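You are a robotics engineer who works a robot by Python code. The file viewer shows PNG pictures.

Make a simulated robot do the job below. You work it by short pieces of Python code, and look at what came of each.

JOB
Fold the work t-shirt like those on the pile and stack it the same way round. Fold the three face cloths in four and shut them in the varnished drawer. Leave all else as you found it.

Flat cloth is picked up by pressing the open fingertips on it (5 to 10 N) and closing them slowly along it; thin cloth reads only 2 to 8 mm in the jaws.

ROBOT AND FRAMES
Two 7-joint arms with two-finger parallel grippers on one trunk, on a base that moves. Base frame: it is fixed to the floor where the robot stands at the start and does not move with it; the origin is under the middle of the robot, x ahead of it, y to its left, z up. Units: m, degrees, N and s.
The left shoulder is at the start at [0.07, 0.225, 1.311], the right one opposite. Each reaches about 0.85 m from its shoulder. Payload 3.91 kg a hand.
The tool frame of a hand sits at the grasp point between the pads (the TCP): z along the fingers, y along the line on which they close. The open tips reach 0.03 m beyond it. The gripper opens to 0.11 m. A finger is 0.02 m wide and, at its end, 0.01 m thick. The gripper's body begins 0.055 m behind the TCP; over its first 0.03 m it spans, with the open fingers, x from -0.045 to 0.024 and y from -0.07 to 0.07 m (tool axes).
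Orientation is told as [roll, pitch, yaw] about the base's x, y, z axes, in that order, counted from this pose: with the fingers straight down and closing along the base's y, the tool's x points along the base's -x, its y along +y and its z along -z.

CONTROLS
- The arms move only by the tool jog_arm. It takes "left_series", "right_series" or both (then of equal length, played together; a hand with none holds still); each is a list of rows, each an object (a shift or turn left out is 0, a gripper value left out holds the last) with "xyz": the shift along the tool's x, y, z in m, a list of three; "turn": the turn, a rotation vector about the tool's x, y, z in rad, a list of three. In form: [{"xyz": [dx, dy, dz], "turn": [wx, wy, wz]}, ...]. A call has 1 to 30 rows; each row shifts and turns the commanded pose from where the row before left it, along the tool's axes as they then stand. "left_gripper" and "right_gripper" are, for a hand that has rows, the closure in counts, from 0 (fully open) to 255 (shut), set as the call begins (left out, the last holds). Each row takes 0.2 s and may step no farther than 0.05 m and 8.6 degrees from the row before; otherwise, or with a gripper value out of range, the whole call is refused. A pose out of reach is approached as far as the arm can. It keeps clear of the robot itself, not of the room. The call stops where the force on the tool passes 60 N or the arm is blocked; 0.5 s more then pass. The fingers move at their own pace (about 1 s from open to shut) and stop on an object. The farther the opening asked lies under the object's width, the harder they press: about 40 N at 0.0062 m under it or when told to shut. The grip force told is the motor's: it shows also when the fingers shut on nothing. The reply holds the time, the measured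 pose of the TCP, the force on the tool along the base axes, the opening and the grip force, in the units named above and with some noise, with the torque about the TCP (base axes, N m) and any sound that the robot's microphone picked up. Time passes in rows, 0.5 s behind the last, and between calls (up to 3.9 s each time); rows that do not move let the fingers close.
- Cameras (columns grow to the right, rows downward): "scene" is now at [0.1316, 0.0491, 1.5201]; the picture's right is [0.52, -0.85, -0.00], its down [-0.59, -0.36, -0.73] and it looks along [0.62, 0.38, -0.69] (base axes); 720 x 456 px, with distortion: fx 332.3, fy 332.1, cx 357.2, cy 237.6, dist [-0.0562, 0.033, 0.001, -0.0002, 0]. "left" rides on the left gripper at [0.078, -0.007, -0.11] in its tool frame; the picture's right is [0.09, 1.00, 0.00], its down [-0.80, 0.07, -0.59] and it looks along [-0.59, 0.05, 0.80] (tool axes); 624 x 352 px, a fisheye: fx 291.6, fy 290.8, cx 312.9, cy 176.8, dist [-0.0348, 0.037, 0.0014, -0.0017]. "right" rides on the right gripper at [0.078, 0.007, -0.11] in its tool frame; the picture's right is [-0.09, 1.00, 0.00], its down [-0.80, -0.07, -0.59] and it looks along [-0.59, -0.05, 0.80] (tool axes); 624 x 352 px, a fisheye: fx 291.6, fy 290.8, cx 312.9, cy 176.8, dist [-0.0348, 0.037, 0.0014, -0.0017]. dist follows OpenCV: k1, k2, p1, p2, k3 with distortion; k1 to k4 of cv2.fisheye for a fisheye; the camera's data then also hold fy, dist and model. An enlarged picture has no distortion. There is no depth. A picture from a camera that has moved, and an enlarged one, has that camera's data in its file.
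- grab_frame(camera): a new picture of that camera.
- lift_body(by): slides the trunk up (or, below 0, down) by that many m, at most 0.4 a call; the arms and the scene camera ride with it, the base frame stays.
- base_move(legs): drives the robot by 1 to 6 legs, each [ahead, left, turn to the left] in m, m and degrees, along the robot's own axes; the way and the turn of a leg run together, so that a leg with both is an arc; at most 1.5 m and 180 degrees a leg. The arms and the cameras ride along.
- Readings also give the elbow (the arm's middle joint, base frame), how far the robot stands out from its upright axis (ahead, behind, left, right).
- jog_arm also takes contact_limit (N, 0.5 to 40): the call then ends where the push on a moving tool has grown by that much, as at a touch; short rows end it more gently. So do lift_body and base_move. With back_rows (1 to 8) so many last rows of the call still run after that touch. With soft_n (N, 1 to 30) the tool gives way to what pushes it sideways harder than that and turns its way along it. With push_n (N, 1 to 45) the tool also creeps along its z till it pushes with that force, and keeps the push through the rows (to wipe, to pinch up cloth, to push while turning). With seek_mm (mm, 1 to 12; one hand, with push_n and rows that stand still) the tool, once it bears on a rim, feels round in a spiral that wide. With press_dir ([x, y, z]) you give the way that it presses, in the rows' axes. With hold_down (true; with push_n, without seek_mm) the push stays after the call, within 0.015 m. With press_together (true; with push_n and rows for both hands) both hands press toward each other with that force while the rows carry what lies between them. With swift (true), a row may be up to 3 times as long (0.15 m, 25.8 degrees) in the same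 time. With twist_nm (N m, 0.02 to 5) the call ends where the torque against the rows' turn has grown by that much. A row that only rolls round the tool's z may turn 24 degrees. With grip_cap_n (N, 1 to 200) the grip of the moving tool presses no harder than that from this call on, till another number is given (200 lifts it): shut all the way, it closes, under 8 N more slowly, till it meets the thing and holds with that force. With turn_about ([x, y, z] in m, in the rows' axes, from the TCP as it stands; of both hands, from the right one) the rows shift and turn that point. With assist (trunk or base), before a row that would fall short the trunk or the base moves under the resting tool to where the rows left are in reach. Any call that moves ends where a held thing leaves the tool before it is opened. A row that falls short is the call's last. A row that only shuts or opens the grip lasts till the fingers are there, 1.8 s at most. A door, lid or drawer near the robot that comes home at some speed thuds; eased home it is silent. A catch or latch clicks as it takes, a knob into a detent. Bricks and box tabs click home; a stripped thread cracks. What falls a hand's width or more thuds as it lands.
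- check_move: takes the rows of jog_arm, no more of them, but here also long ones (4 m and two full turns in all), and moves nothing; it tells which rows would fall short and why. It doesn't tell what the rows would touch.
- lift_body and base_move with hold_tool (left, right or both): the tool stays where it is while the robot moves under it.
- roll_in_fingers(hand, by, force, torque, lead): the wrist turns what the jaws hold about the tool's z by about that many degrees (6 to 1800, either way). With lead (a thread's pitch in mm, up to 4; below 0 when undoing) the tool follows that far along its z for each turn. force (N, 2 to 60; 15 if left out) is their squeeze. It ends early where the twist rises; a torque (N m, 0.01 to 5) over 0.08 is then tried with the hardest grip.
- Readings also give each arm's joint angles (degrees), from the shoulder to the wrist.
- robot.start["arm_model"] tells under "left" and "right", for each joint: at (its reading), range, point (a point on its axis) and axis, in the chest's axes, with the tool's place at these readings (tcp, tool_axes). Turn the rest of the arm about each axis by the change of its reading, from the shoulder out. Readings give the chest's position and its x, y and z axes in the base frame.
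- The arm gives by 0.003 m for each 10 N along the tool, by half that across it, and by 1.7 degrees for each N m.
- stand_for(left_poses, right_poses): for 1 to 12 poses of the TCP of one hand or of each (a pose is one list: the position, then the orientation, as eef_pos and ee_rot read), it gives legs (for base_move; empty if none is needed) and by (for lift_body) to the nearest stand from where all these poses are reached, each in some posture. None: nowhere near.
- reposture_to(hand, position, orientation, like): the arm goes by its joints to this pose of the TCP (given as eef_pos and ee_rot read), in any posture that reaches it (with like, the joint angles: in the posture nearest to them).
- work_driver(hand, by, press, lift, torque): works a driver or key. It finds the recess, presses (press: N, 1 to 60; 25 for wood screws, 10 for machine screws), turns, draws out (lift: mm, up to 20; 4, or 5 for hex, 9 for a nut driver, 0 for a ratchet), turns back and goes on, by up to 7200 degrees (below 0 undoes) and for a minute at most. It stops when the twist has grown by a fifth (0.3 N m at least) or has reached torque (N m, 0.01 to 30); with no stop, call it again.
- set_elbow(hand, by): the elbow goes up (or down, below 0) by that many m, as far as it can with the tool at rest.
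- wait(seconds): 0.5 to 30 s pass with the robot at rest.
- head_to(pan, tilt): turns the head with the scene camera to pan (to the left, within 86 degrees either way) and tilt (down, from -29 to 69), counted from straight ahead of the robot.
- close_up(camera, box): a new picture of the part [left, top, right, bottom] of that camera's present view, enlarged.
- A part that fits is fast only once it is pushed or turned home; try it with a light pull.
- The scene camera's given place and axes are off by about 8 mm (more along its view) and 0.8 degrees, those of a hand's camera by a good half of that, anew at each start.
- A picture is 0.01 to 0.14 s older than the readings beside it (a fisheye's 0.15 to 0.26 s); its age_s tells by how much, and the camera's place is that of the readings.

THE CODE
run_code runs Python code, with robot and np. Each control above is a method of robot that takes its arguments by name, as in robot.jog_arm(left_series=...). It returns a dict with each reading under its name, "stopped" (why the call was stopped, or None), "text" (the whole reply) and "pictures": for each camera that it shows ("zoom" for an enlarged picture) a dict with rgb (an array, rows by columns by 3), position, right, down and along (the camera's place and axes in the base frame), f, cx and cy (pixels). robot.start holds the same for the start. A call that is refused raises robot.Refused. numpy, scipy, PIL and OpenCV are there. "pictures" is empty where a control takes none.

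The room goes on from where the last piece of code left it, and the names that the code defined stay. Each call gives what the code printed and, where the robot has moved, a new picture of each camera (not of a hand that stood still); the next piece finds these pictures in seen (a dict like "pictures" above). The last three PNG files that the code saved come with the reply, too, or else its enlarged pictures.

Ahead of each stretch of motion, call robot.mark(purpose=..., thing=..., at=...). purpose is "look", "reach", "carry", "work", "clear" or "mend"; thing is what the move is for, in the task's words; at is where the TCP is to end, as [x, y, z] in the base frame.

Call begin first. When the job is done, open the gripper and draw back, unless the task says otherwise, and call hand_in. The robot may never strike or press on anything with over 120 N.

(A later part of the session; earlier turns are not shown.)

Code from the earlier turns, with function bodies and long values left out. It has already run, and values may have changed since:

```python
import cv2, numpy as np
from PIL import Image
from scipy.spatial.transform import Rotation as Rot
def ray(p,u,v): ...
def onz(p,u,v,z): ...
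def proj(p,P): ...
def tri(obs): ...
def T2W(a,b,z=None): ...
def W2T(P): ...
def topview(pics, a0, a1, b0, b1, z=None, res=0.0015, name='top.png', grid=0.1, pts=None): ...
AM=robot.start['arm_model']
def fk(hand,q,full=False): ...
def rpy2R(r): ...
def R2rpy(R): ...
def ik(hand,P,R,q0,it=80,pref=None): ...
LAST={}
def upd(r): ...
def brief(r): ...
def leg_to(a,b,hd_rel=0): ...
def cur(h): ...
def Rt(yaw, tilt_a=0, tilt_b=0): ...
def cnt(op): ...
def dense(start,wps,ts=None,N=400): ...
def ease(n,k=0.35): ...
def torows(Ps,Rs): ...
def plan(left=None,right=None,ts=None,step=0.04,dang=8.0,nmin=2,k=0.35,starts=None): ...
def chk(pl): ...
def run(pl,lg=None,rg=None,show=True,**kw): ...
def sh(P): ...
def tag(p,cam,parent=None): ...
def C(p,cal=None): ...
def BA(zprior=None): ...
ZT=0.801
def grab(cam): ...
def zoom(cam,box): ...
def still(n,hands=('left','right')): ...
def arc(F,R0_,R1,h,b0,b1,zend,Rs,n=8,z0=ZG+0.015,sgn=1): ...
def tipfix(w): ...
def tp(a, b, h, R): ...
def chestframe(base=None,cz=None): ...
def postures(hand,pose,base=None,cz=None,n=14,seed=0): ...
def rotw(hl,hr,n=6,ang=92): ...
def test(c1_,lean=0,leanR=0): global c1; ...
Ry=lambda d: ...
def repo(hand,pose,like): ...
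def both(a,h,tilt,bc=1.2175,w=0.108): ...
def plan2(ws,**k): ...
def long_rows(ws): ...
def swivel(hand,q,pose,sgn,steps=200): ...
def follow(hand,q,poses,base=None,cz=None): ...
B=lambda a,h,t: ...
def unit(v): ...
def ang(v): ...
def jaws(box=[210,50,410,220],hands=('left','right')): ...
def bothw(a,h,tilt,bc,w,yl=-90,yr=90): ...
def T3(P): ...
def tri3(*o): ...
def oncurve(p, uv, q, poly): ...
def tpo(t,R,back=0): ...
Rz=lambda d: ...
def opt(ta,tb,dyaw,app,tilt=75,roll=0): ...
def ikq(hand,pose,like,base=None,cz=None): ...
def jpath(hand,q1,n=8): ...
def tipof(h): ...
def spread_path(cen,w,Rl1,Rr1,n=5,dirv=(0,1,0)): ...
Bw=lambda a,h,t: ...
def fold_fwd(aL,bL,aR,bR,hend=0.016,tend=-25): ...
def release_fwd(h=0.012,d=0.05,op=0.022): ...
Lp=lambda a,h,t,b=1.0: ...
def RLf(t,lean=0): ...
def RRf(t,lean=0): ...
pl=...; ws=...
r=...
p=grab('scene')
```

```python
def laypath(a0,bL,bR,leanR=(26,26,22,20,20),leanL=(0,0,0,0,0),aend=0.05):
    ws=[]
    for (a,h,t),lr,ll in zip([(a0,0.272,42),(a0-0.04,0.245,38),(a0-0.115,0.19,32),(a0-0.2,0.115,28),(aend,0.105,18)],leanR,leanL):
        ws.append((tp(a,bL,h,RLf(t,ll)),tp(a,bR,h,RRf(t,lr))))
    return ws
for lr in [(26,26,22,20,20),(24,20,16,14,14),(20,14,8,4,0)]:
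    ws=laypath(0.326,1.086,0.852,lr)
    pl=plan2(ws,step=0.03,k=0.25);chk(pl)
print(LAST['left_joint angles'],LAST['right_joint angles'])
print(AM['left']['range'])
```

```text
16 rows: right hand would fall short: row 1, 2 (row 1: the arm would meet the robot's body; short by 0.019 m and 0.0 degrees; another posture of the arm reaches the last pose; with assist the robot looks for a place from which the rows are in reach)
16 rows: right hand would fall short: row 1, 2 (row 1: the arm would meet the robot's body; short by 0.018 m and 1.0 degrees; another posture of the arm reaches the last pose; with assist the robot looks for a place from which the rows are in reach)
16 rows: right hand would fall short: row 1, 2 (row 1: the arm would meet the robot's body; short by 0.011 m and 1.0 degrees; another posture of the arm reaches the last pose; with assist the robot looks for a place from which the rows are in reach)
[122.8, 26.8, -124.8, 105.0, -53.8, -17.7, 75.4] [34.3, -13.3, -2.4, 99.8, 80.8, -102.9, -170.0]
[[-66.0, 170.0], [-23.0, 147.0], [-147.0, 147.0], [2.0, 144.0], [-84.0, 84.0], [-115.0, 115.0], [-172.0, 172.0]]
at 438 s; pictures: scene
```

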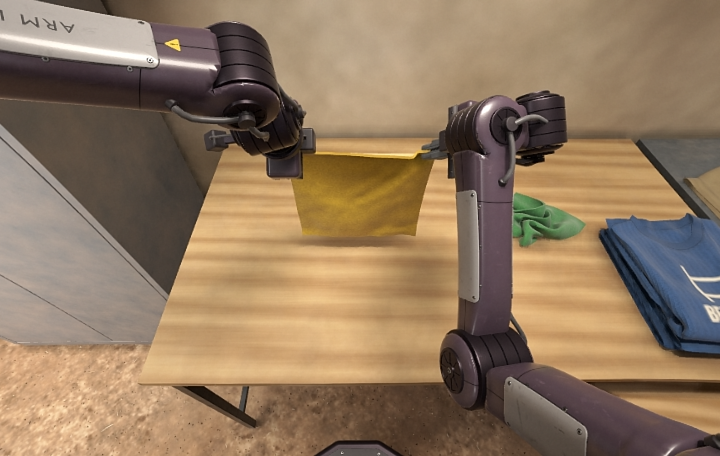

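```python
print(LAST['right_elbow'] if 'right_elbow' in LAST else [k for k in LAST])
for s in (1,-1):
    tr=swivel('right',LAST['right_joint angles'],cur('right'),s)
    print(s,len(tr))
    for q,el in tr[::5]: print('  ',q.round(0),el.round(3))
postures('right',cur('right'))
for db in (0,-0.03,-0.06):
  for lr in [(20,14,8,4,0),(12,6,0,0,0)]:
    ws=laypath(0.326,1.086+db,0.852+db,lr)
    pl=plan2(ws,step=0.03,k=0.25);print(db,lr);chk(pl)
```

```text
[0.589, 1.15, 1.08]
1 13
   [  35.  -15.   -1.   99.   79. -101. -170.] [ 0.248 -0.157 -0.229]
   [  33.  -19.    2.  101.   67.  -99. -162.] [ 0.239 -0.134 -0.228]
   [  31.  -22.    5.  103.   55.  -97. -154.] [ 0.23  -0.12  -0.228]
-1 0
    right [ 50.  43. -34. 101. -68. -25.  17.] margin 16 elbow [ 0.25 -0.42 -0.13]
    right [ 86.  56. -84. 105. -45. -10.  33.] margin 39 elbow [ 0.25 -0.46 -0.01]
    right [-51. 137.  37. 107. -15.  -1.  54.] margin 10 elbow [ 0.25 -0.42  0.13]
    right [ 60.  50. -50. 103. -60. -19.  23.] margin 24 elbow [ 0.25 -0.45 -0.09]
0 (20, 14, 8, 4, 0)
16 rows: right hand would fall short: row 1, 2 (row 1: the arm would meet the robot's body; short by 0.011 m and 1.0 degrees; another posture of the arm reaches the last pose; with assist the robot looks for a place from which the rows are in reach)
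0 (12, 6, 0, 0, 0)
17 rows: right hand would fall short: row 1, 2, 3, 4 (row 1: the arm would meet the robot's body; short by 0.007 m and 3.0 degrees; another posture of the arm reaches the last pose; with assist the robot looks for a place from which the rows are in reach)
-0.03 (20, 14, 8, 4, 0)
16 rows: right hand would fall short: row 1, 2 (row 1: the arm would meet the robot's body; short by 0.017 m and 2.0 degrees; another posture of the arm reaches the last pose; with assist the robot looks for a place from which the rows are in reach)
-0.03 (12, 6, 0, 0, 0)
17 rows: right hand would fall short: row 3, 4 (row 3: the arm would meet the robot's body; short by 0.011 m and 4.0 degrees; another posture of the arm reaches the last pose; with assist the robot looks for a place from which the rows are in reach)
-0.06 (20, 14, 8, 4, 0)
17 rows: right hand would fall short: row 2, 3, 4 (row 2: the arm would meet the robot's body; short by 0.018 m and 1.0 degrees; another posture of the arm reaches the last pose; with assist the robot looks for a place from which the rows are in reach)
-0.06 (12, 6, 0, 0, 0)
17 rows: right hand would fall short: row 4 (row 4: the arm would meet the robot's body; short by 0.006 m and 2.0 degrees; another posture of the arm reaches the last pose; with assist the robot looks for a place from which the rows are in reach)
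at 438 s; pictures: scene
```

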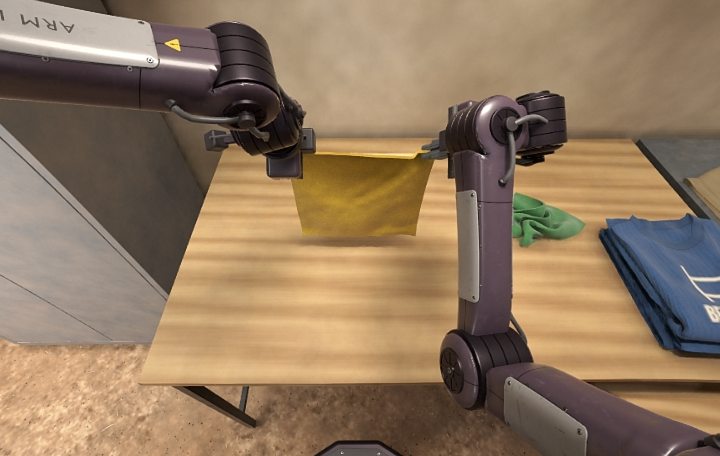

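```python
chk(still(2))
t0=tipof('right')
for name,R in [('same',RRf(42,26)),('l20',RRf(42,20)),('t50',RRf(50,26)),('t35',RRf(35,26)),('l32',RRf(42,32))]:
    for d in [(0,0,0),(0,0,-0.03),(-0.03,0,0),(0,-0.03,0),(0,0.03,0)]:
        pl=plan(right=[tp(*(t0+d),R)],nmin=2,k=0.01)
        r=robot.check_move(**pl);print(name,d,len(pl['right_series']),r['text'][:130])
```

```text
2 rows: every row is in reach
same (0, 0, 0) 2 every row is in reach
same (0, 0, -0.03) 2 right hand would fall short: row 1, 2 (row 1: the arm would meet the robot's body; short by 0.014 m and 0.0 degrees; another postu
same (-0.03, 0, 0) 2 every row is in reach
same (0, -0.03, 0) 2 every row is in reach
same (0, 0.03, 0) 2 right hand would fall short: row 1, 2 (row 1: the arm would meet the robot's body; short by 0.006 m and 0.0 degrees; another postu
l20 (0, 0, 0) 2 every row is in reach
l20 (0, 0, -0.03) 2 right hand would fall short: row 1, 2 (row 1: the arm would meet the robot's body; short by 0.006 m and 1.0 degrees; another postu
l20 (-0.03, 0, 0) 2 every row is in reach
l20 (0, -0.03, 0) 2 every row is in reach
l20 (0, 0.03, 0) 2 right hand would fall short: row 2 (row 2: the arm would meet the robot's body; short by 0.013 m and 3.0 degrees; another posture 
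t50 (0, 0, 0) 2 right hand would fall short: row 1, 2 (row 1: the arm would meet the robot's body; short by 0.002 m and 4.0 degrees; another postu
t50 (0, 0, -0.03) 2 right hand would fall short: row 1, 2 (row 1: the arm would meet the robot's body; short by 0.016 m and 4.0 degrees; another postu
t50 (-0.03, 0, 0) 2 right hand would fall short: row 1, 2 (row 1: the arm would meet the robot's body; short by 0.015 m and 4.0 degrees; another postu
t50 (0, -0.03, 0) 2 right hand would fall short: row 1, 2 (row 1: the arm would meet the robot's body; short by 0.014 m and 4.0 degrees; another postu
t50 (0, 0.03, 0) 2 right hand would fall short: row 1, 2 (row 1: the arm would meet the robot's body; short by 0.015 m and 4.0 degrees; another postu
t35 (0, 0, 0) 2 every row is in reach
t35 (0, 0, -0.03) 2 every row is in reach
t35 (-0.03, 0, 0) 2 every row is in reach
t35 (0, -0.03, 0) 2 every row is in reach
t35 (0, 0.03, 0) 2 every row is in reach
l32 (0, 0, 0) 2 every row is in reach
l32 (0, 0, -0.03) 2 right hand would fall short: row 1, 2 (row 1: the arm would meet the robot's body; short by 0.016 m and 3.0 degrees; another postu
l32 (-0.03, 0, 0) 2 every row is in reach
l32 (0, -0.03, 0) 2 right hand would fall short: row 2 (row 2: the arm would meet the robot's body; short by 0.016 m and 3.0 degrees; another posture 
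l32 (0, 0.03, 0) 2 right hand would fall short: row 1, 2 (row 1: the arm would meet the robot's body; short by 0.013 m and 3.0 degrees; another postu
at 438 s; pictures: scene
```

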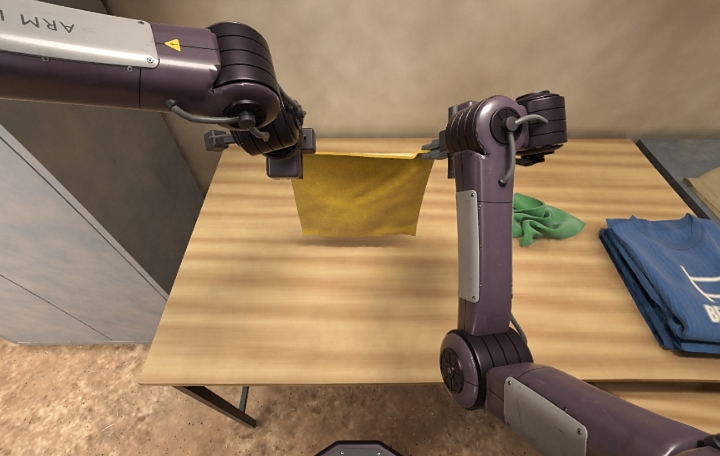

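```python
def laypath(a0,bL,bR,leanR=(22,20,18,16,16),leanL=(0,0,0,0,0),aend=0.05,tilts=(33,30,27,24,18)):
    ws=[]
    for (a,h),t,lr,ll in zip([(a0,0.272),(a0-0.04,0.245),(a0-0.115,0.19),(a0-0.2,0.115),(aend,0.105)],tilts,leanR,leanL):
        ws.append((tp(a,bL,h,RLf(t,ll)),tp(a,bR,h,RRf(t,lr))))
    return ws
def foldpath(tl,tr,aL,bL,aR,bR,hend=0.016,tend=-25,lr=(14,12,10,10),ll=(0,0,0,0)):
    ws=[]
    for (f,h,t),l1,l2 in zip([(0.3,0.112,8),(0.6,0.09,-5),(0.85,0.052,-17),(1,hend,tend)],ll,lr):
        g=min(1,f*1.6)
        ws.append((tp(tl[0]+(aL-tl[0])*f,tl[1]+(bL-tl[1])*g,h,RLf(t,l1)),tp(tr[0]+(aR-tr[0])*f,tr[1]+(bR-tr[1])*g,h if f==1 else h-0.004,RRf(t,l2))))
    return ws
ws=laypath(0.32,1.086,0.852)
pl=plan2(ws,step=0.03,k=0.25);chk(pl)
for lr in [(16,16,16,16),(14,12,10,10),(8,4,0,0)]:
    wf=foldpath((0.05,1.086),(0.05,0.852),0.24,1.086,0.245,0.852,lr=lr)
    chk(plan2(ws+wf,step=0.049,k=0.02,dang=8.5))
```

```text
16 rows: right hand would fall short: row 12 (row 12: the arm would meet the robot's body; short by 0.011 m and 0.0 degrees; another posture of the arm reaches the last pose; with assist the robot looks for a place from which the rows are in reach)
15 rows: left hand would fall short: row 15 (row 15: joint 3 at its end (1 is at the shoulder); short by 0.022 m and 3.0 degrees; another posture of the arm reaches the last pose; with assist the robot looks for a place from which the rows are in reach)
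right hand would fall short: row 7 (row 7: the arm would meet the robot's body; short by 0.01 m and 0.0 degrees; another posture of the arm reaches the last pose; with assist the robot looks for a place from which the rows are in reach)
15 rows: left hand would fall short: row 15 (row 15: joint 3 at its end (1 is at the shoulder); short by 0.022 m and 3.0 degrees; another posture of the arm reaches the last pose; with assist the robot looks for a place from which the rows are in reach)
right hand would fall short: row 7 (row 7: the arm would meet the robot's body; short by 0.01 m and 0.0 degrees; another posture of the arm reaches the last pose; with assist the robot looks for a place from which the rows are in reach)
15 rows: left hand would fall short: row 15 (row 15: joint 3 at its end (1 is at the shoulder); short by 0.022 m and 3.0 degrees; another posture of the arm reaches the last pose; with assist the robot looks for a place from which the rows are in reach)
right hand would fall short: row 7 (row 7: the arm would meet the robot's body; short by 0.01 m and 0.0 degrees; another posture of the arm reaches the last pose; with assist the robot looks for a place from which the rows are in reach)
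at 438 s; pictures: scene
```

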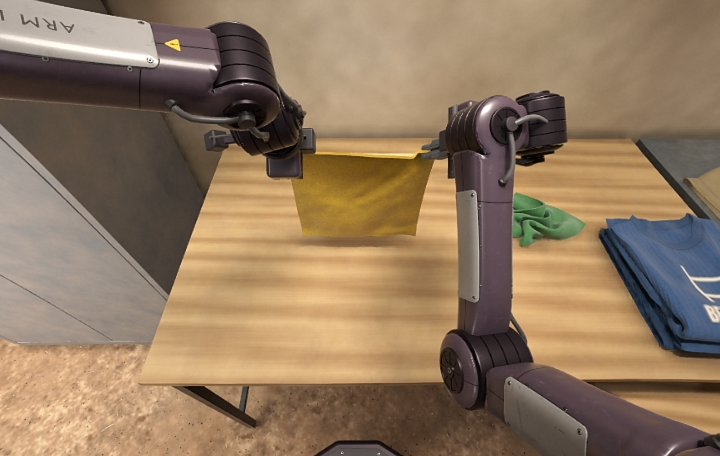

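```python
print('left end: left far, right near')
postures('left',tp(0.22,1.09,0.005,Rt(-180,tilt_a=-6)));postures('right',tp(0.115,1.09,0.005,Rt(0,tilt_a=14)))
print('right end: right far, left near')
postures('right',tp(0.22,0.85,0.005,Rt(180,tilt_a=-6)));postures('left',tp(0.115,0.85,0.005,Rt(0,tilt_a=14)))
print('centred')
postures('right',tp(0.22,0.97,0.005,Rt(180,tilt_a=-6)));postures('left',tp(0.115,0.97,0.005,Rt(0,tilt_a=14)))
def short(t): return ' | '.join(x[:95] for x in t.split('\n'))
for tilts,lr in [((33,28,22,16,12),(22,20,18,16,16)),((33,28,22,16,12),(22,16,10,6,6)),((33,30,27,24,18),(22,16,10,6,6))]:
    ws=laypath(0.32,1.086,0.852,lr,tilts=tilts)
    print(tilts,lr,short(robot.check_move(**plan2(ws,step=0.03,k=0.25))['text']))
    for tend in(-25,-18):
        wf=foldpath((0.05,1.086),(0.05,0.852),0.23,1.086,0.235,0.852,lr=[lr[-1]]*4,tend=tend)
        print('   ',tend,short(robot.check_move(**plan2(ws+wf,step=0.03,k=0.02))['text']))
```

```text
left end: left far, right near
    left [  80.   13. -119.   60.  -61.   11.  -39.] margin 23 elbow [ 0.36  0.27 -0.06]
    left [  27.   -6.    2.   60.  -63.  -97. -116.] margin 17 elbow [ 0.22  0.19 -0.25]
    left [ 61.  15. -77.  51. -80. -22. -58.] margin 4 elbow [ 0.33  0.28 -0.14]
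    left [ 33. -13. -17.  50.  83. -91. 117.] margin 1 elbow [ 0.24  0.15 -0.23]
    left [ 67.  16. -91.  54. -76. -10. -53.] margin 8 elbow [ 0.34  0.29 -0.11]
    right [ 12. -15. -58.  72.  57. -79.   3.] margin 8 elbow [ 0.14 -0.13 -0.28]
    right [ 16.  -5. -60.  79.  15. -84.  45.] margin 18 elbow [ 0.16 -0.18 -0.28]
    right [ 18.  -3. -57.  79. -14. -84.  71.] margin 20 elbow [ 0.17 -0.19 -0.28]
    right [ 39.  -5. -69.  68. -70. -67. 136.] margin 14 elbow [ 0.26 -0.18 -0.23]
    right [ 14.  -9. -61.  77.  38. -83.  24.] margin 14 elbow [ 0.15 -0.16 -0.28]
    right [ 17.  -4. -58.  80.  -0. -85.  59.] margin 19 elbow [ 0.16 -0.19 -0.28]
    right [ 10. -19. -54.  70.  66. -74. -10.] margin 4 elbow [ 0.13 -0.11 -0.27]
    right [ 22.  -4. -56.  77. -38. -83.  94.] margin 19 elbow [ 0.19 -0.19 -0.27]
right end: right far, left near
    right [  22.   -6.   -1.   68.  -38.  -98. -139.] margin 17 elbow [ 0.2  -0.19 -0.27]
    right [  27.   -6.    3.   61.  -62.  -97. -117.] margin 17 elbow [ 0.22 -0.2  -0.26]
    right [ 61.  17. -77.  52. -80. -21. -59.] margin 4 elbow [ 0.32 -0.29 -0.14]
    right [  77.   15. -112.   60.  -66.    6.  -43.] margin 18 elbow [ 0.35 -0.29 -0.07]
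    right [ 32. -11. -18.  51.  83. -92. 118.] margin 1 elbow [ 0.24 -0.16 -0.24]
    right [ 67.  17. -91.  55. -76. -10. -53.] margin 8 elbow [ 0.34 -0.3  -0.11]
    left [ 48.  -7. -81.  65. -72. -55. 148.] margin 12 elbow [ 0.29  0.17 -0.19]
    left [ 16.  -6. -60.  78.  15. -84.  46.] margin 17 elbow [ 0.16  0.17 -0.28]
    left [ 19.  -5. -57.  78. -14. -84.  72.] margin 18 elbow [ 0.17  0.18 -0.28]
    left [ 39.  -6. -69.  67. -69. -68. 135.] margin 15 elbow [ 0.26  0.17 -0.22]
    left [ 14. -10. -61.  75.  37. -83.  25.] margin 13 elbow [ 0.15  0.15 -0.28]
    left [ 17.  -5. -59.  78.   1. -84.  58.] margin 18 elbow [ 0.16  0.18 -0.28]
    left [ 10. -20. -55.  68.  64. -74.  -8.] margin 3 elbow [ 0.13  0.1  -0.27]
    left [ 23.  -5. -56.  75. -38. -83.  94.] margin 18 elbow [ 0.19  0.18 -0.27]
centred
    right [  28.  -12.  -16.   58.  -26.  -93. -134.] margin 11 elbow [ 0.22 -0.16 -0.25]
    right [ 37. -10. -15.  44. -63. -86. -99.] margin 13 elbow [ 0.26 -0.17 -0.22]
    right [ 60.  -5. -68.  31. -79. -32. -62.] margin 5 elbow [ 0.33 -0.18 -0.14]
    right [  75.   -6. -114.   41.  -68.   11.  -39.] margin 16 elbow [ 0.35 -0.18 -0.08]
    right [ 66.  -5. -87.  33. -77. -14. -54.] margin 7 elbow [ 0.34 -0.18 -0.12]
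    left [ 54.  16. -88.  88. -72. -48. 154.] margin 12 elbow [ 0.3   0.29 -0.17]
    left [  5.   8. -49.  97.  15. -84.  34.] margin 31 elbow [ 0.11  0.25 -0.3 ]
    left [  8.  10. -44.  96. -24. -84.  69.] margin 31 elbow [ 0.12  0.26 -0.29]
    left [  5.   5. -52.  95.  40. -84.  12.] margin 28 elbow [ 0.11  0.23 -0.3 ]
    left [ -0. -13. -41.  87.  76. -70. -37.] margin 8 elbow [ 0.08  0.14 -0.29]
    left [ 12.   9. -42.  93. -48. -83.  91.] margin 32 elbow [ 0.14  0.26 -0.29]
    left [ 39.  15. -70.  87. -76. -60. 142.] margin 8 elbow [ 0.26  0.28 -0.22]
(33, 28, 22, 16, 12) (22, 20, 18, 16, 16) every row is in reach
    -25 left hand would fall short: row 26 (row 26: joint 3 at its end (1 is at the shoulder); short by
    -18 every row is in reach
(33, 28, 22, 16, 12) (22, 16, 10, 6, 6) every row is in reach
    -25 left hand would fall short: row 26 (row 26: joint 3 at its end (1 is at the shoulder); short by
    -18 every row is in reach
(33, 30, 27, 24, 18) (22, 16, 10, 6, 6) every row is in reach
    -25 left hand would fall short: row 27 (row 27: joint 3 at its end (1 is at the shoulder); short by
    -18 every row is in reach
at 438 s; pictures: scene
```

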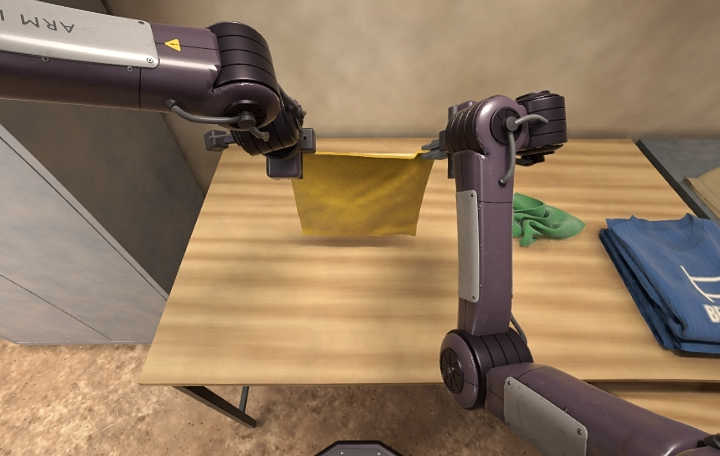

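```python
ws=laypath(0.32,1.086,0.852,(22,20,18,16,16),tilts=(33,28,22,16,12))
pl=plan2(ws,step=0.024,k=0.25);chk(pl)
robot.mark(purpose="work", thing="yellow face cloth", at=ws[-1][0][0].tolist())
r=run(pl)
S=grab('scene');Lp=grab('left');Rp=grab('right')
Image.fromarray(np.hstack([Lp['rgb'],Rp['rgb']])).save('b.png')
topview([S],-0.05,0.45,0.7,1.25,res=0.0007,z=ZT+0.003);
```

```text
21 rows: every row is in reach
t 442.6 stopped None
  left ab [0.0428 1.086 ] z 0.9356 rot [12.0, 0.0, -81.1] F [2.0, -1.3, -1.3] open 0.003 gf 24.2 q [100.4, 27.7, -127.3, 127.7, -59.0, -23.5, 93.8]
  right ab [0.0426 0.8438] z 0.9348 rot [-12.2, -15.6, 102.4] F [-1.3, 2.3, 0.4] open 0.0026 gf 24.2 q [-15.8, 8.4, -26.3, 129.4, 68.1, -99.7, -130.5]
  base ab [-0.2989  0.9742] hd 8.8 chest z 1.3094 out [0.41, 0.26, 0.43, 0.33]
   ["left joints allow a turn about the tool's z of: [270.0, -80.0]", "right joints allow a turn about the tool's z of: [70.0, -60.0]"]
at 443 s; pictures: scene, right, left, b.png, top.png
```

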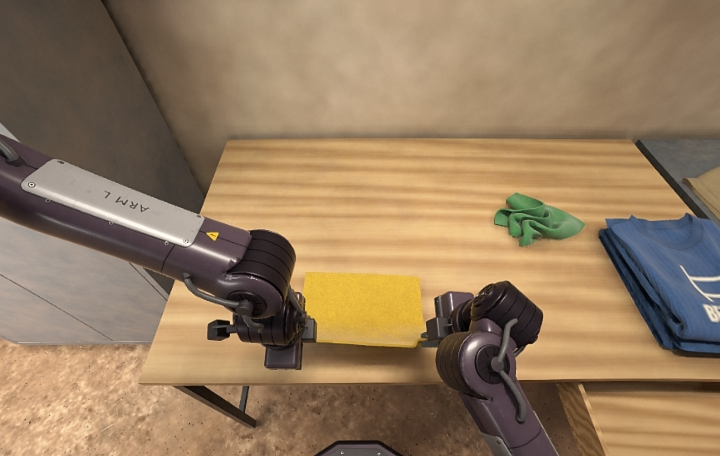

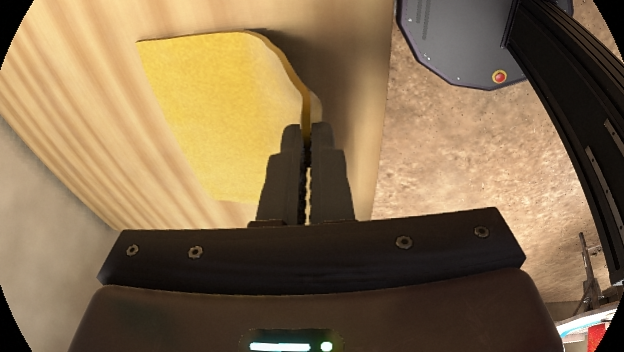

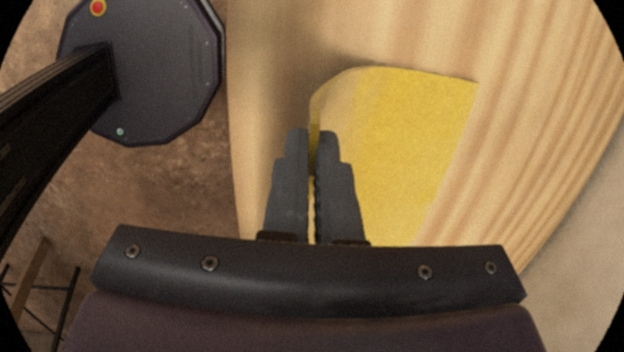

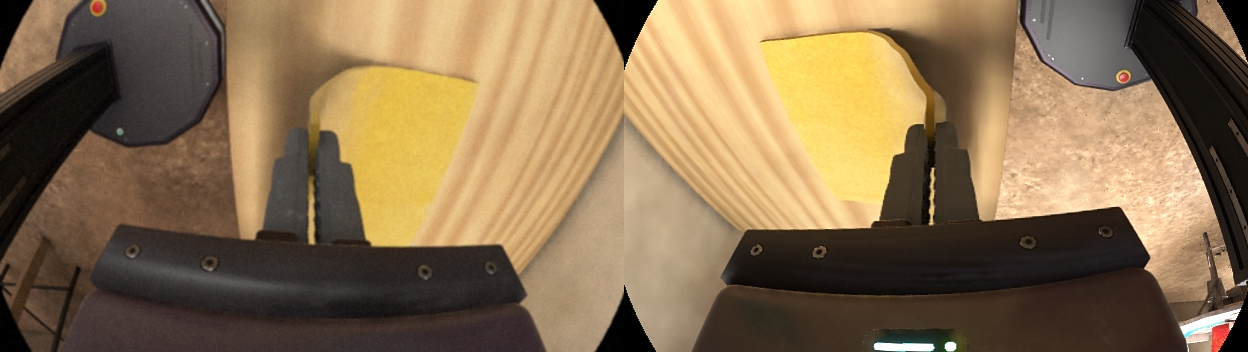

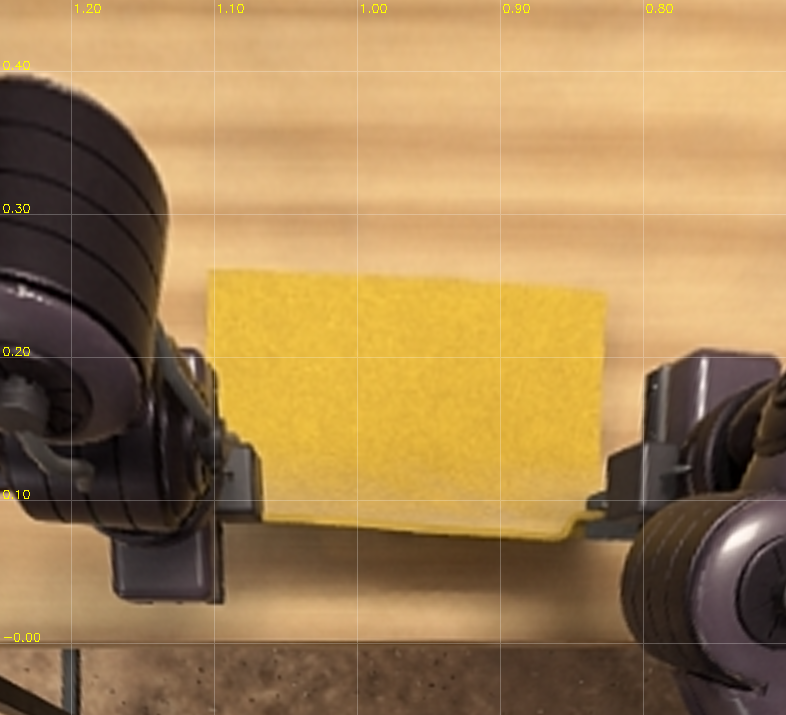

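```python
tl,tr=tipof('left'),tipof('right')
for tend in(-24,-21,-18):
    wf=foldpath(tl,tr,0.241,1.085,0.231,0.849,lr=(18,19,20,20),tend=tend,hend=0.017)
    pl=plan2(wf,step=0.022,k=0.25);t=robot.check_move(**pl)['text'];print(tend,len(pl['left_series']),short(t))
    if 'every row' in t:break
if 'every row' in t:
    robot.mark(purpose="work", thing="yellow face cloth", at=wf[-1][0][0].tolist())
    r=run(pl)
    S=grab('scene');topview([S],-0.05,0.45,0.7,1.25,res=0.0007,z=ZT+0.006);jaws([130,0,490,260])
```

```text
-24 15 left hand would fall short: row 14, 15 (row 14: joint 3 at its end (1 is at the shoulder); shor
-21 14 left hand would fall short: row 14 (row 14: joint 3 at its end (1 is at the shoulder); short by
-18 14 every row is in reach
t 446.6 stopped None
  left ab [0.2511 1.0849] z 0.8466 rot [-17.8, -0.1, -80.9] F [0.2, -0.1, -2.0] open 0.003 gf 24.8 q [77.3, -8.0, -142.7, 26.3, -64.7, 49.0, 43.7]
  right ab [0.2404 0.8384] z 0.846 rot [19.0, -19.2, 92.4] F [-1.3, 2.9, -2.0] open 0.0026 gf 24.6 q [32.8, -10.6, 6.1, 53.5, 36.2, -105.0, -120.8]
  base ab [-0.2989  0.9742] hd 8.8 chest z 1.3092 out [0.67, 0.26, 0.29, 0.29]
   ["left joints allow a turn about the tool's z of: [220.0, -130.0]", "right joints allow a turn about the tool's z of: [340.0, -150.0]"]
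at 447 s; pictures: scene, right, left, top.png, b.png
```

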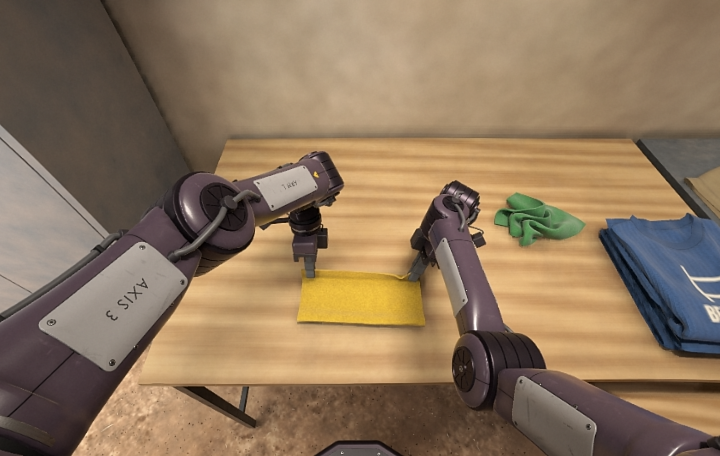

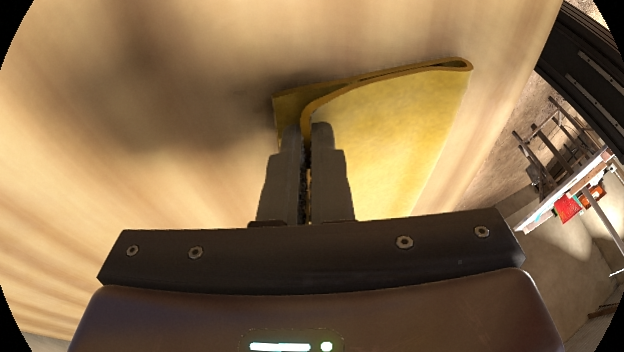

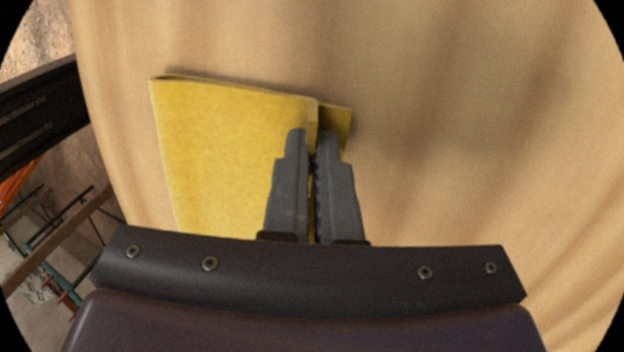

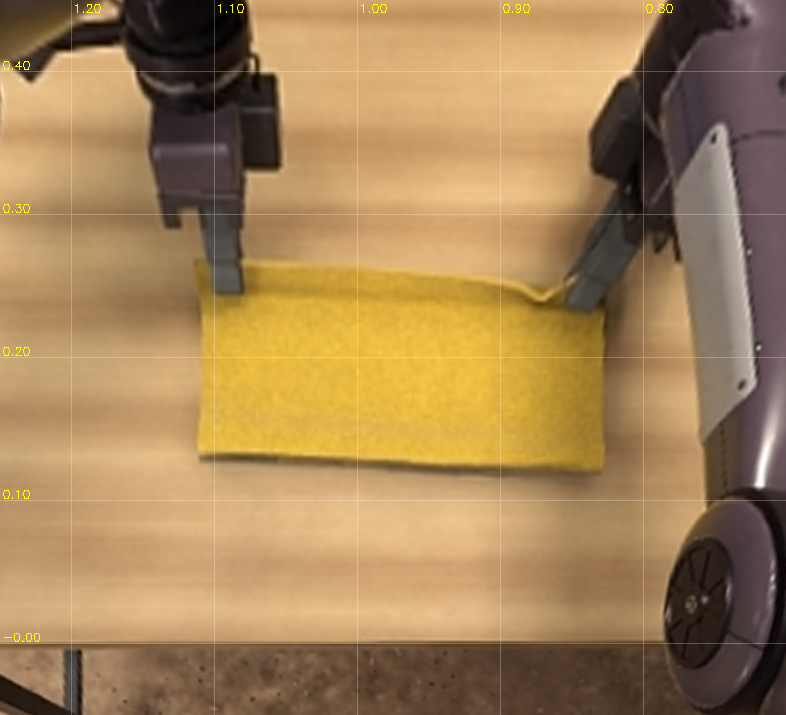

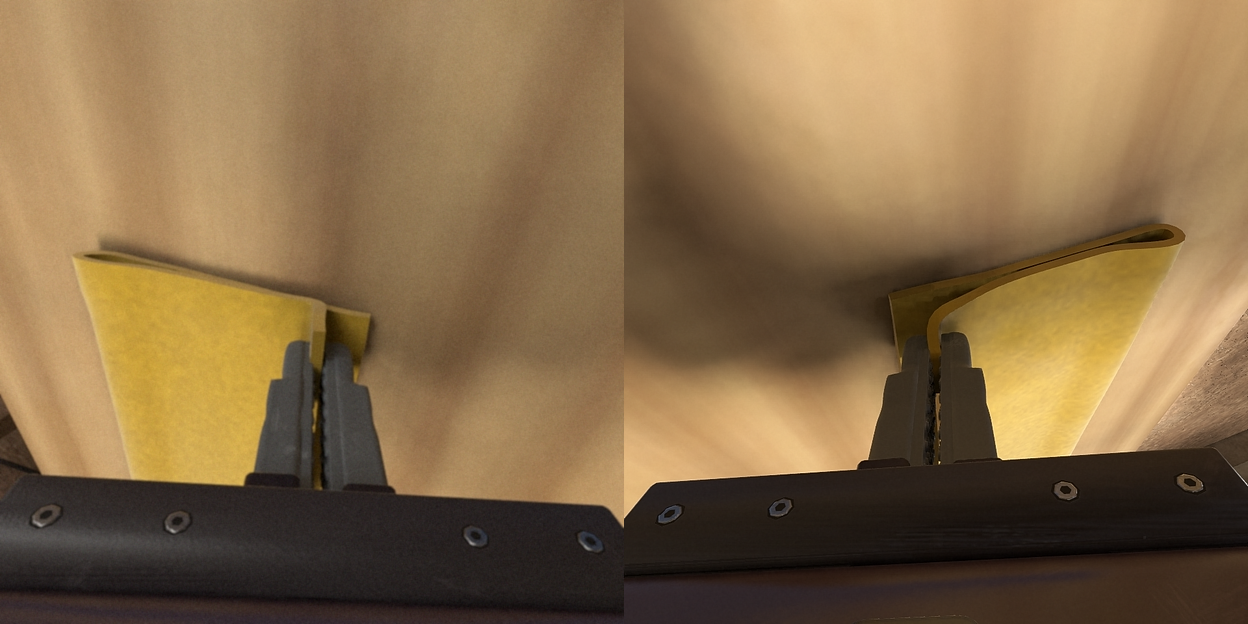

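```python
def relpath(h=0.013,d=0.045,lr=(14,6,0,0),ll=(0,0,0,0)):
    tl,tr=tipof('left'),tipof('right');ws=[]
    for (da,hh,t),l1,l2 in zip([(0.006,0.017,-10),(0.022,h,0),(d,h+0.002,2),(d+0.005,0.075,10)],ll,lr):
        ws.append((tp(tl[0]+da,tl[1],hh,RLf(t,l1)),tp(tr[0]+da,tr[1]+0.003,hh,RRf(t,l2))))
    return ws
ws=relpath();pl=plan2(ws,ts=[0.25,0.5,0.72,1],step=0.02,nmin=15,k=0.2)
t=robot.check_move(**pl)['text'];print(short(t))
if 'every row' in t:
    robot.mark(purpose="clear", thing="yellow face cloth", at=ws[-1][0][0].tolist())
    r=run(pl,lg=cnt(0.024),rg=cnt(0.024))
    S=zoom('scene',[250,220,480,365]);topview([S],0.05,0.35,0.77,1.17,res=0.0005,z=ZT+0.008,grid=0.05);jaws([100,0,524,300])
```

```text
every row is in reach
t 452.3 stopped None
  left ab [0.286  1.0854] z 0.9059 rot [9.8, 0.2, -80.9] F [0.2, -0.2, 0.3] open 0.0241 gf 0.0 q [90.1, 16.9, -119.7, 71.1, -56.4, 0.8, 57.1]
  right ab [0.2764 0.8521] z 0.9052 rot [-10.3, 0.1, 98.9] F [-2.2, 0.6, 0.5] open 0.0238 gf 0.0 q [23.3, -2.7, -5.8, 78.8, -40.8, -92.3, -42.9]
  base ab [-0.2989  0.9742] hd 8.8 chest z 1.3088 out [0.63, 0.26, 0.38, 0.28]
   ["left joints allow a turn about the tool's z of: [240.0, -140.0]", "right joints allow a turn about the tool's z of: [260.0, -170.0]"]
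at 452 s; pictures: scene, right, left, top.png, b.png
```

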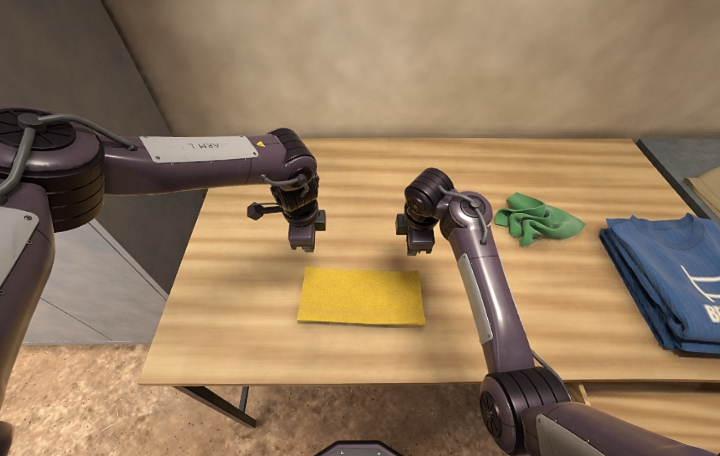

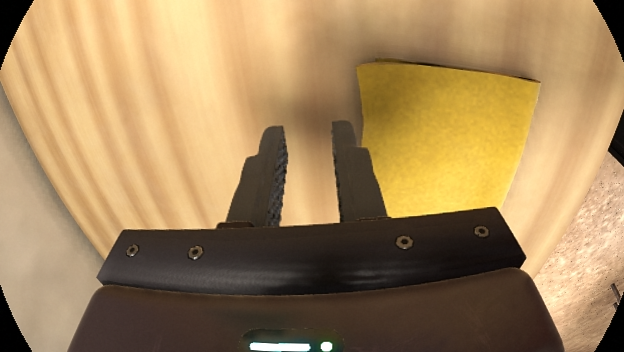

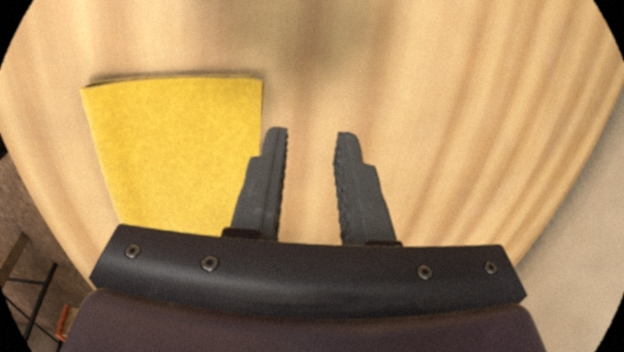

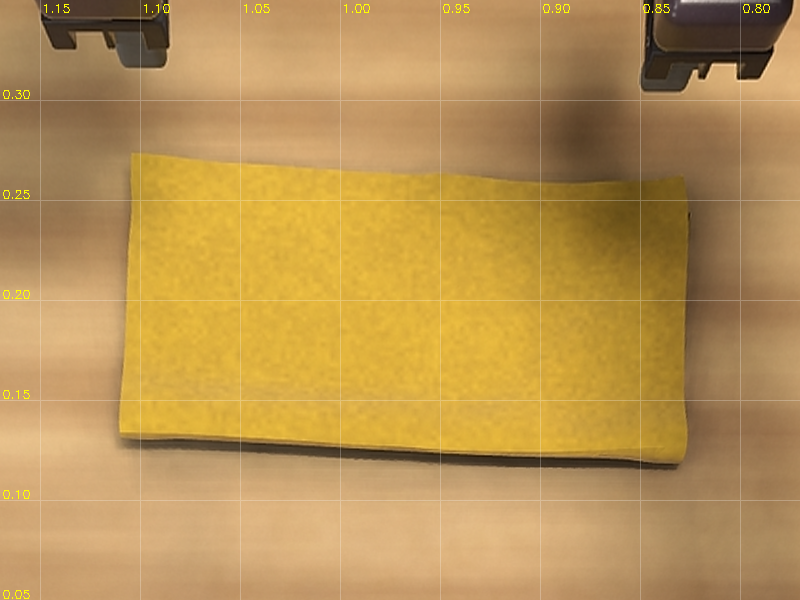

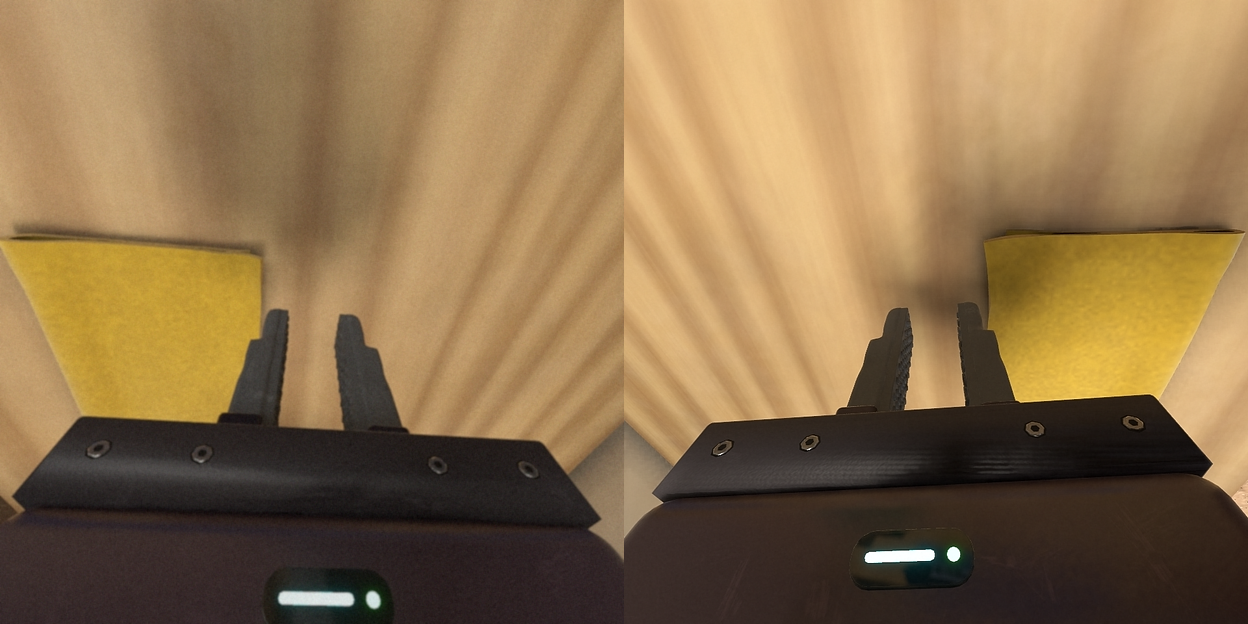

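```python
def pairpose(c,psi,w,h,lean=(10,10),tilt=0):
    # c: centre (a,b); psi: yaw of the pair (0: side by side, forward=+a); lean: outward lean of left,right; tilt: fingers toward the pair's forward
    Rw=Rot.from_euler('z',psi,degrees=True).as_matrix();lv=np.array([-np.sin(np.radians(psi)),np.cos(np.radians(psi))]);c=np.array(c,float)
    hl,hr=(h,h) if np.isscalar(h) else h
    return tp(*(c+lv*w/2),hl,Rw@RLf(tilt,lean[0])),tp(*(c-lv*w/2),hr,Rw@RRf(tilt,lean[1]))
for name,c,psi in[('left end',(0.2,1.093),-92),('right end',(0.187,0.842),90)]:
    for far,near in[(6,14),(0,20),(10,10),(0,10),(-5,25)]:
        lean=(far,near) if psi<0 else (near,far)
        c0=np.array([0.29,0.97])
        ws=[pairpose(c0+(np.array(c)-c0)*0.5,psi*0.5,0.19,0.075,(lean[0]/2,lean[1]/2)),pairpose(c,psi,0.12,0.05,lean),pairpose(c,psi,0.10,0.01,lean)]
        pl=plan2(ws,step=0.045,k=0.1,dang=8.3);print(name,far,near,len(pl['left_series']),short(robot.check_move(**pl)['text']))
```

```text
left end 6 14 14 right hand would fall short: row 8, 9, 10, 11, 12, 14 (row 8: the arm would meet the robot's bo
left end 0 20 14 right hand would fall short: row 13 (row 13: the arm would meet the robot's body; short by 0.00
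left end 10 10 14 right hand would fall short: row 8, 9, 10, 11, 12, 13, 14 (row 8: the arm would meet the robot'
left end 0 10 14 right hand would fall short: row 8, 9, 10, 11, 12, 13, 14 (row 8: the arm would meet the robot'
left end -5 25 14 every row is in reach
right end 6 14 14 left hand would fall short: row 12 (row 12: the arm would meet the other arm; short by 0.014 m  | right hand would fall short: row 13 (row 13: the arm would meet the other arm; short by 0.007 m
right end 0 20 14 left hand would fall short: row 12, 13 (row 12: the arm would meet the other arm; short by 0.01 | right hand would fall short: row 13 (row 13: the arm would meet the other arm; short by 0.007 m
right end 10 10 14 left hand would fall short: row 12, 13 (row 12: the arm would meet the other arm; short by 0.01 | right hand would fall short: row 12 (row 12: the arm would meet the other arm; short by 0.007 m
right end 0 10 14 left hand would fall short: row 12, 13 (row 12: the arm would meet the other arm; short by 0.01 | right hand would fall short: row 13 (row 13: the arm would meet the other arm; short by 0.007 m
right end -5 25 14 left hand would fall short: row 13 (row 13: the arm would meet the other arm; short by 0.008 m
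at 452 s; pictures: scene
```

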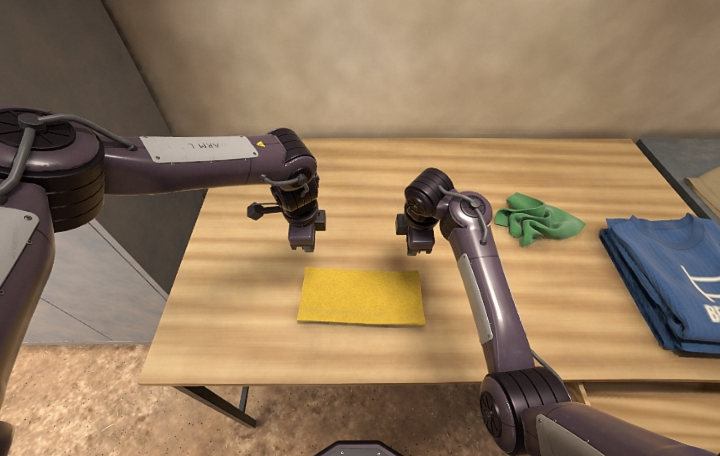

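```python
for name,c,psi in[('right end',(0.187,0.842),-90)]:
    for far,near in[(6,14),(0,20),(10,10),(0,10),(3,12),(-5,25)]:
      for tilt in(0,):
        lean=(far,near) if psi<0 else (near,far)
        c0=np.array([0.29,0.97])
        ws=[pairpose(c0+(np.array(c)-c0)*0.5,psi*0.5,0.19,0.075,(lean[0]/2,lean[1]/2)),pairpose(c,psi,0.12,0.05,lean,tilt),pairpose(c,psi,0.10,0.01,lean,tilt)]
        pl=plan2(ws,step=0.045,k=0.1,dang=8.3);print(name,far,near,len(pl['left_series']),short(robot.check_move(**pl)['text']))
for name,c,psi in[('left end',(0.2,1.093),-92)]:
    for far,near in[(0,22),(0,25),(-3,22),(3,22),(-5,18)]:
        lean=(far,near) if psi<0 else (near,far)
        ws=[pairpose(c0+(np.array(c)-c0)*0.5,psi*0.5,0.19,0.075,(lean[0]/2,lean[1]/2)),pairpose(c,psi,0.12,0.05,lean,tilt),pairpose(c,psi,0.10,0.01,lean,tilt)]
        pl=plan2(ws,step=0.045,k=0.1,dang=8.3);print(name,far,near,len(pl['left_series']),short(robot.check_move(**pl)['text']))
```

```text
right end 6 14 14 left hand would fall short: row 9, 10, 11, 12, 13, 14 (row 9: the arm would meet the robot's bo
right end 0 20 14 left hand would fall short: row 10, 11, 12, 13, 14 (row 10: the arm would meet the robot's body
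right end 10 10 14 left hand would fall short: row 9, 10, 11, 12, 13, 14 (row 9: the arm would meet the robot's bo | right hand would fall short: row 9, 10, 11, 12 (row 9: the arm would meet the robot's body; sho
right end 0 10 14 left hand would fall short: row 10, 11, 12, 13, 14 (row 10: the arm would meet the robot's body | right hand would fall short: row 9, 10, 11, 12 (row 9: the arm would meet the robot's body; sho
right end 3 12 14 left hand would fall short: row 10, 11, 12, 13, 14 (row 10: the arm would meet the robot's body | right hand would fall short: row 10, 11, 12 (row 10: the arm would meet the robot's body; short
right end -5 25 14 left hand would fall short: row 10, 11, 12, 13, 14 (row 10: the arm would meet the robot's body
left end 0 22 14 every row is in reach
left end 0 25 14 every row is in reach
left end -3 22 14 every row is in reach
left end 3 22 14 every row is in reach
left end -5 18 14 right hand would fall short: row 11 (row 11: the arm would meet the robot's body; short by 0.00
at 452 s; pictures: scene
```

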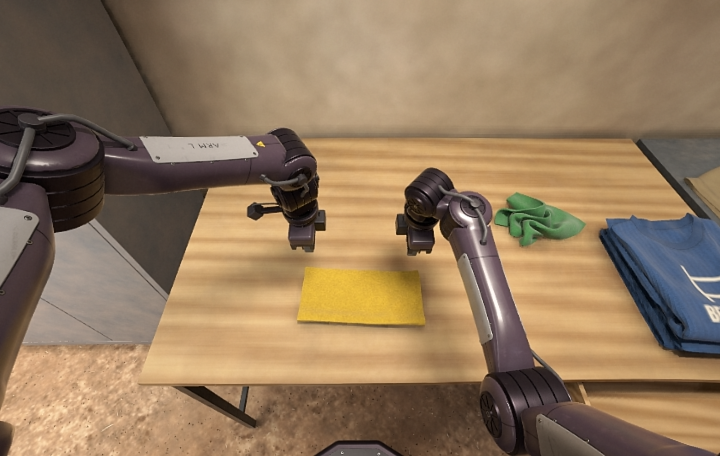

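```python
c=np.array([0.202,1.081]);psi=-92.4;lean=(2,22)
c0=(tipof('left')+tipof('right'))[:2]/2
ws=[pairpose(c0+(c-c0)*0.55,psi*0.5,0.18,0.07,(1,12),4),pairpose(c,psi*0.97,0.108,(0.04,0.043),lean),pairpose(c,psi,0.095,(0.016,0.02),lean)]
pl=plan2(ws,ts=[0.42,0.8,1],step=0.03,k=0.25,dang=7.5);t=robot.check_move(**pl)['text'];print(len(pl['left_series']),short(t))
if 'every row' in t:
    robot.mark(purpose="reach", thing="yellow face cloth", at=ws[-1][0][0].tolist())
    r=run(pl,lg=cnt(0.04),rg=cnt(0.04))
    print(tipof('left'),tipof('right'));jaws([170,20,450,240])
```

```text
20 every row is in reach
t 456.8 stopped None
  left ab [0.2503 1.0797] z 0.8473 rot [0.3, -2.0, -173.7] F [1.7, -1.0, 0.2] open 0.0399 gf 0.0 q [85.1, 9.1, -127.3, 60.6, -54.5, 14.7, -35.4]
  right ab [0.1424 1.0837] z 0.8489 rot [0.1, -22.0, 6.9] F [-2.1, 1.5, 1.7] open 0.0399 gf 0.1 q [20.7, -2.0, -64.6, 80.0, 17.4, -81.4, 49.3]
  base ab [-0.2989  0.9742] hd 8.8 chest z 1.3099 out [0.66, 0.26, 0.34, 0.29]
   ["left joints allow a turn about the tool's z of: [150.0, -240.0]", "right joints allow a turn about the tool's z of: [40.0, -360.0]"]
[0.2492 1.0796 0.0163] [0.1536 1.0833 0.0201]
at 457 s; pictures: scene, right, left, b.png
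```

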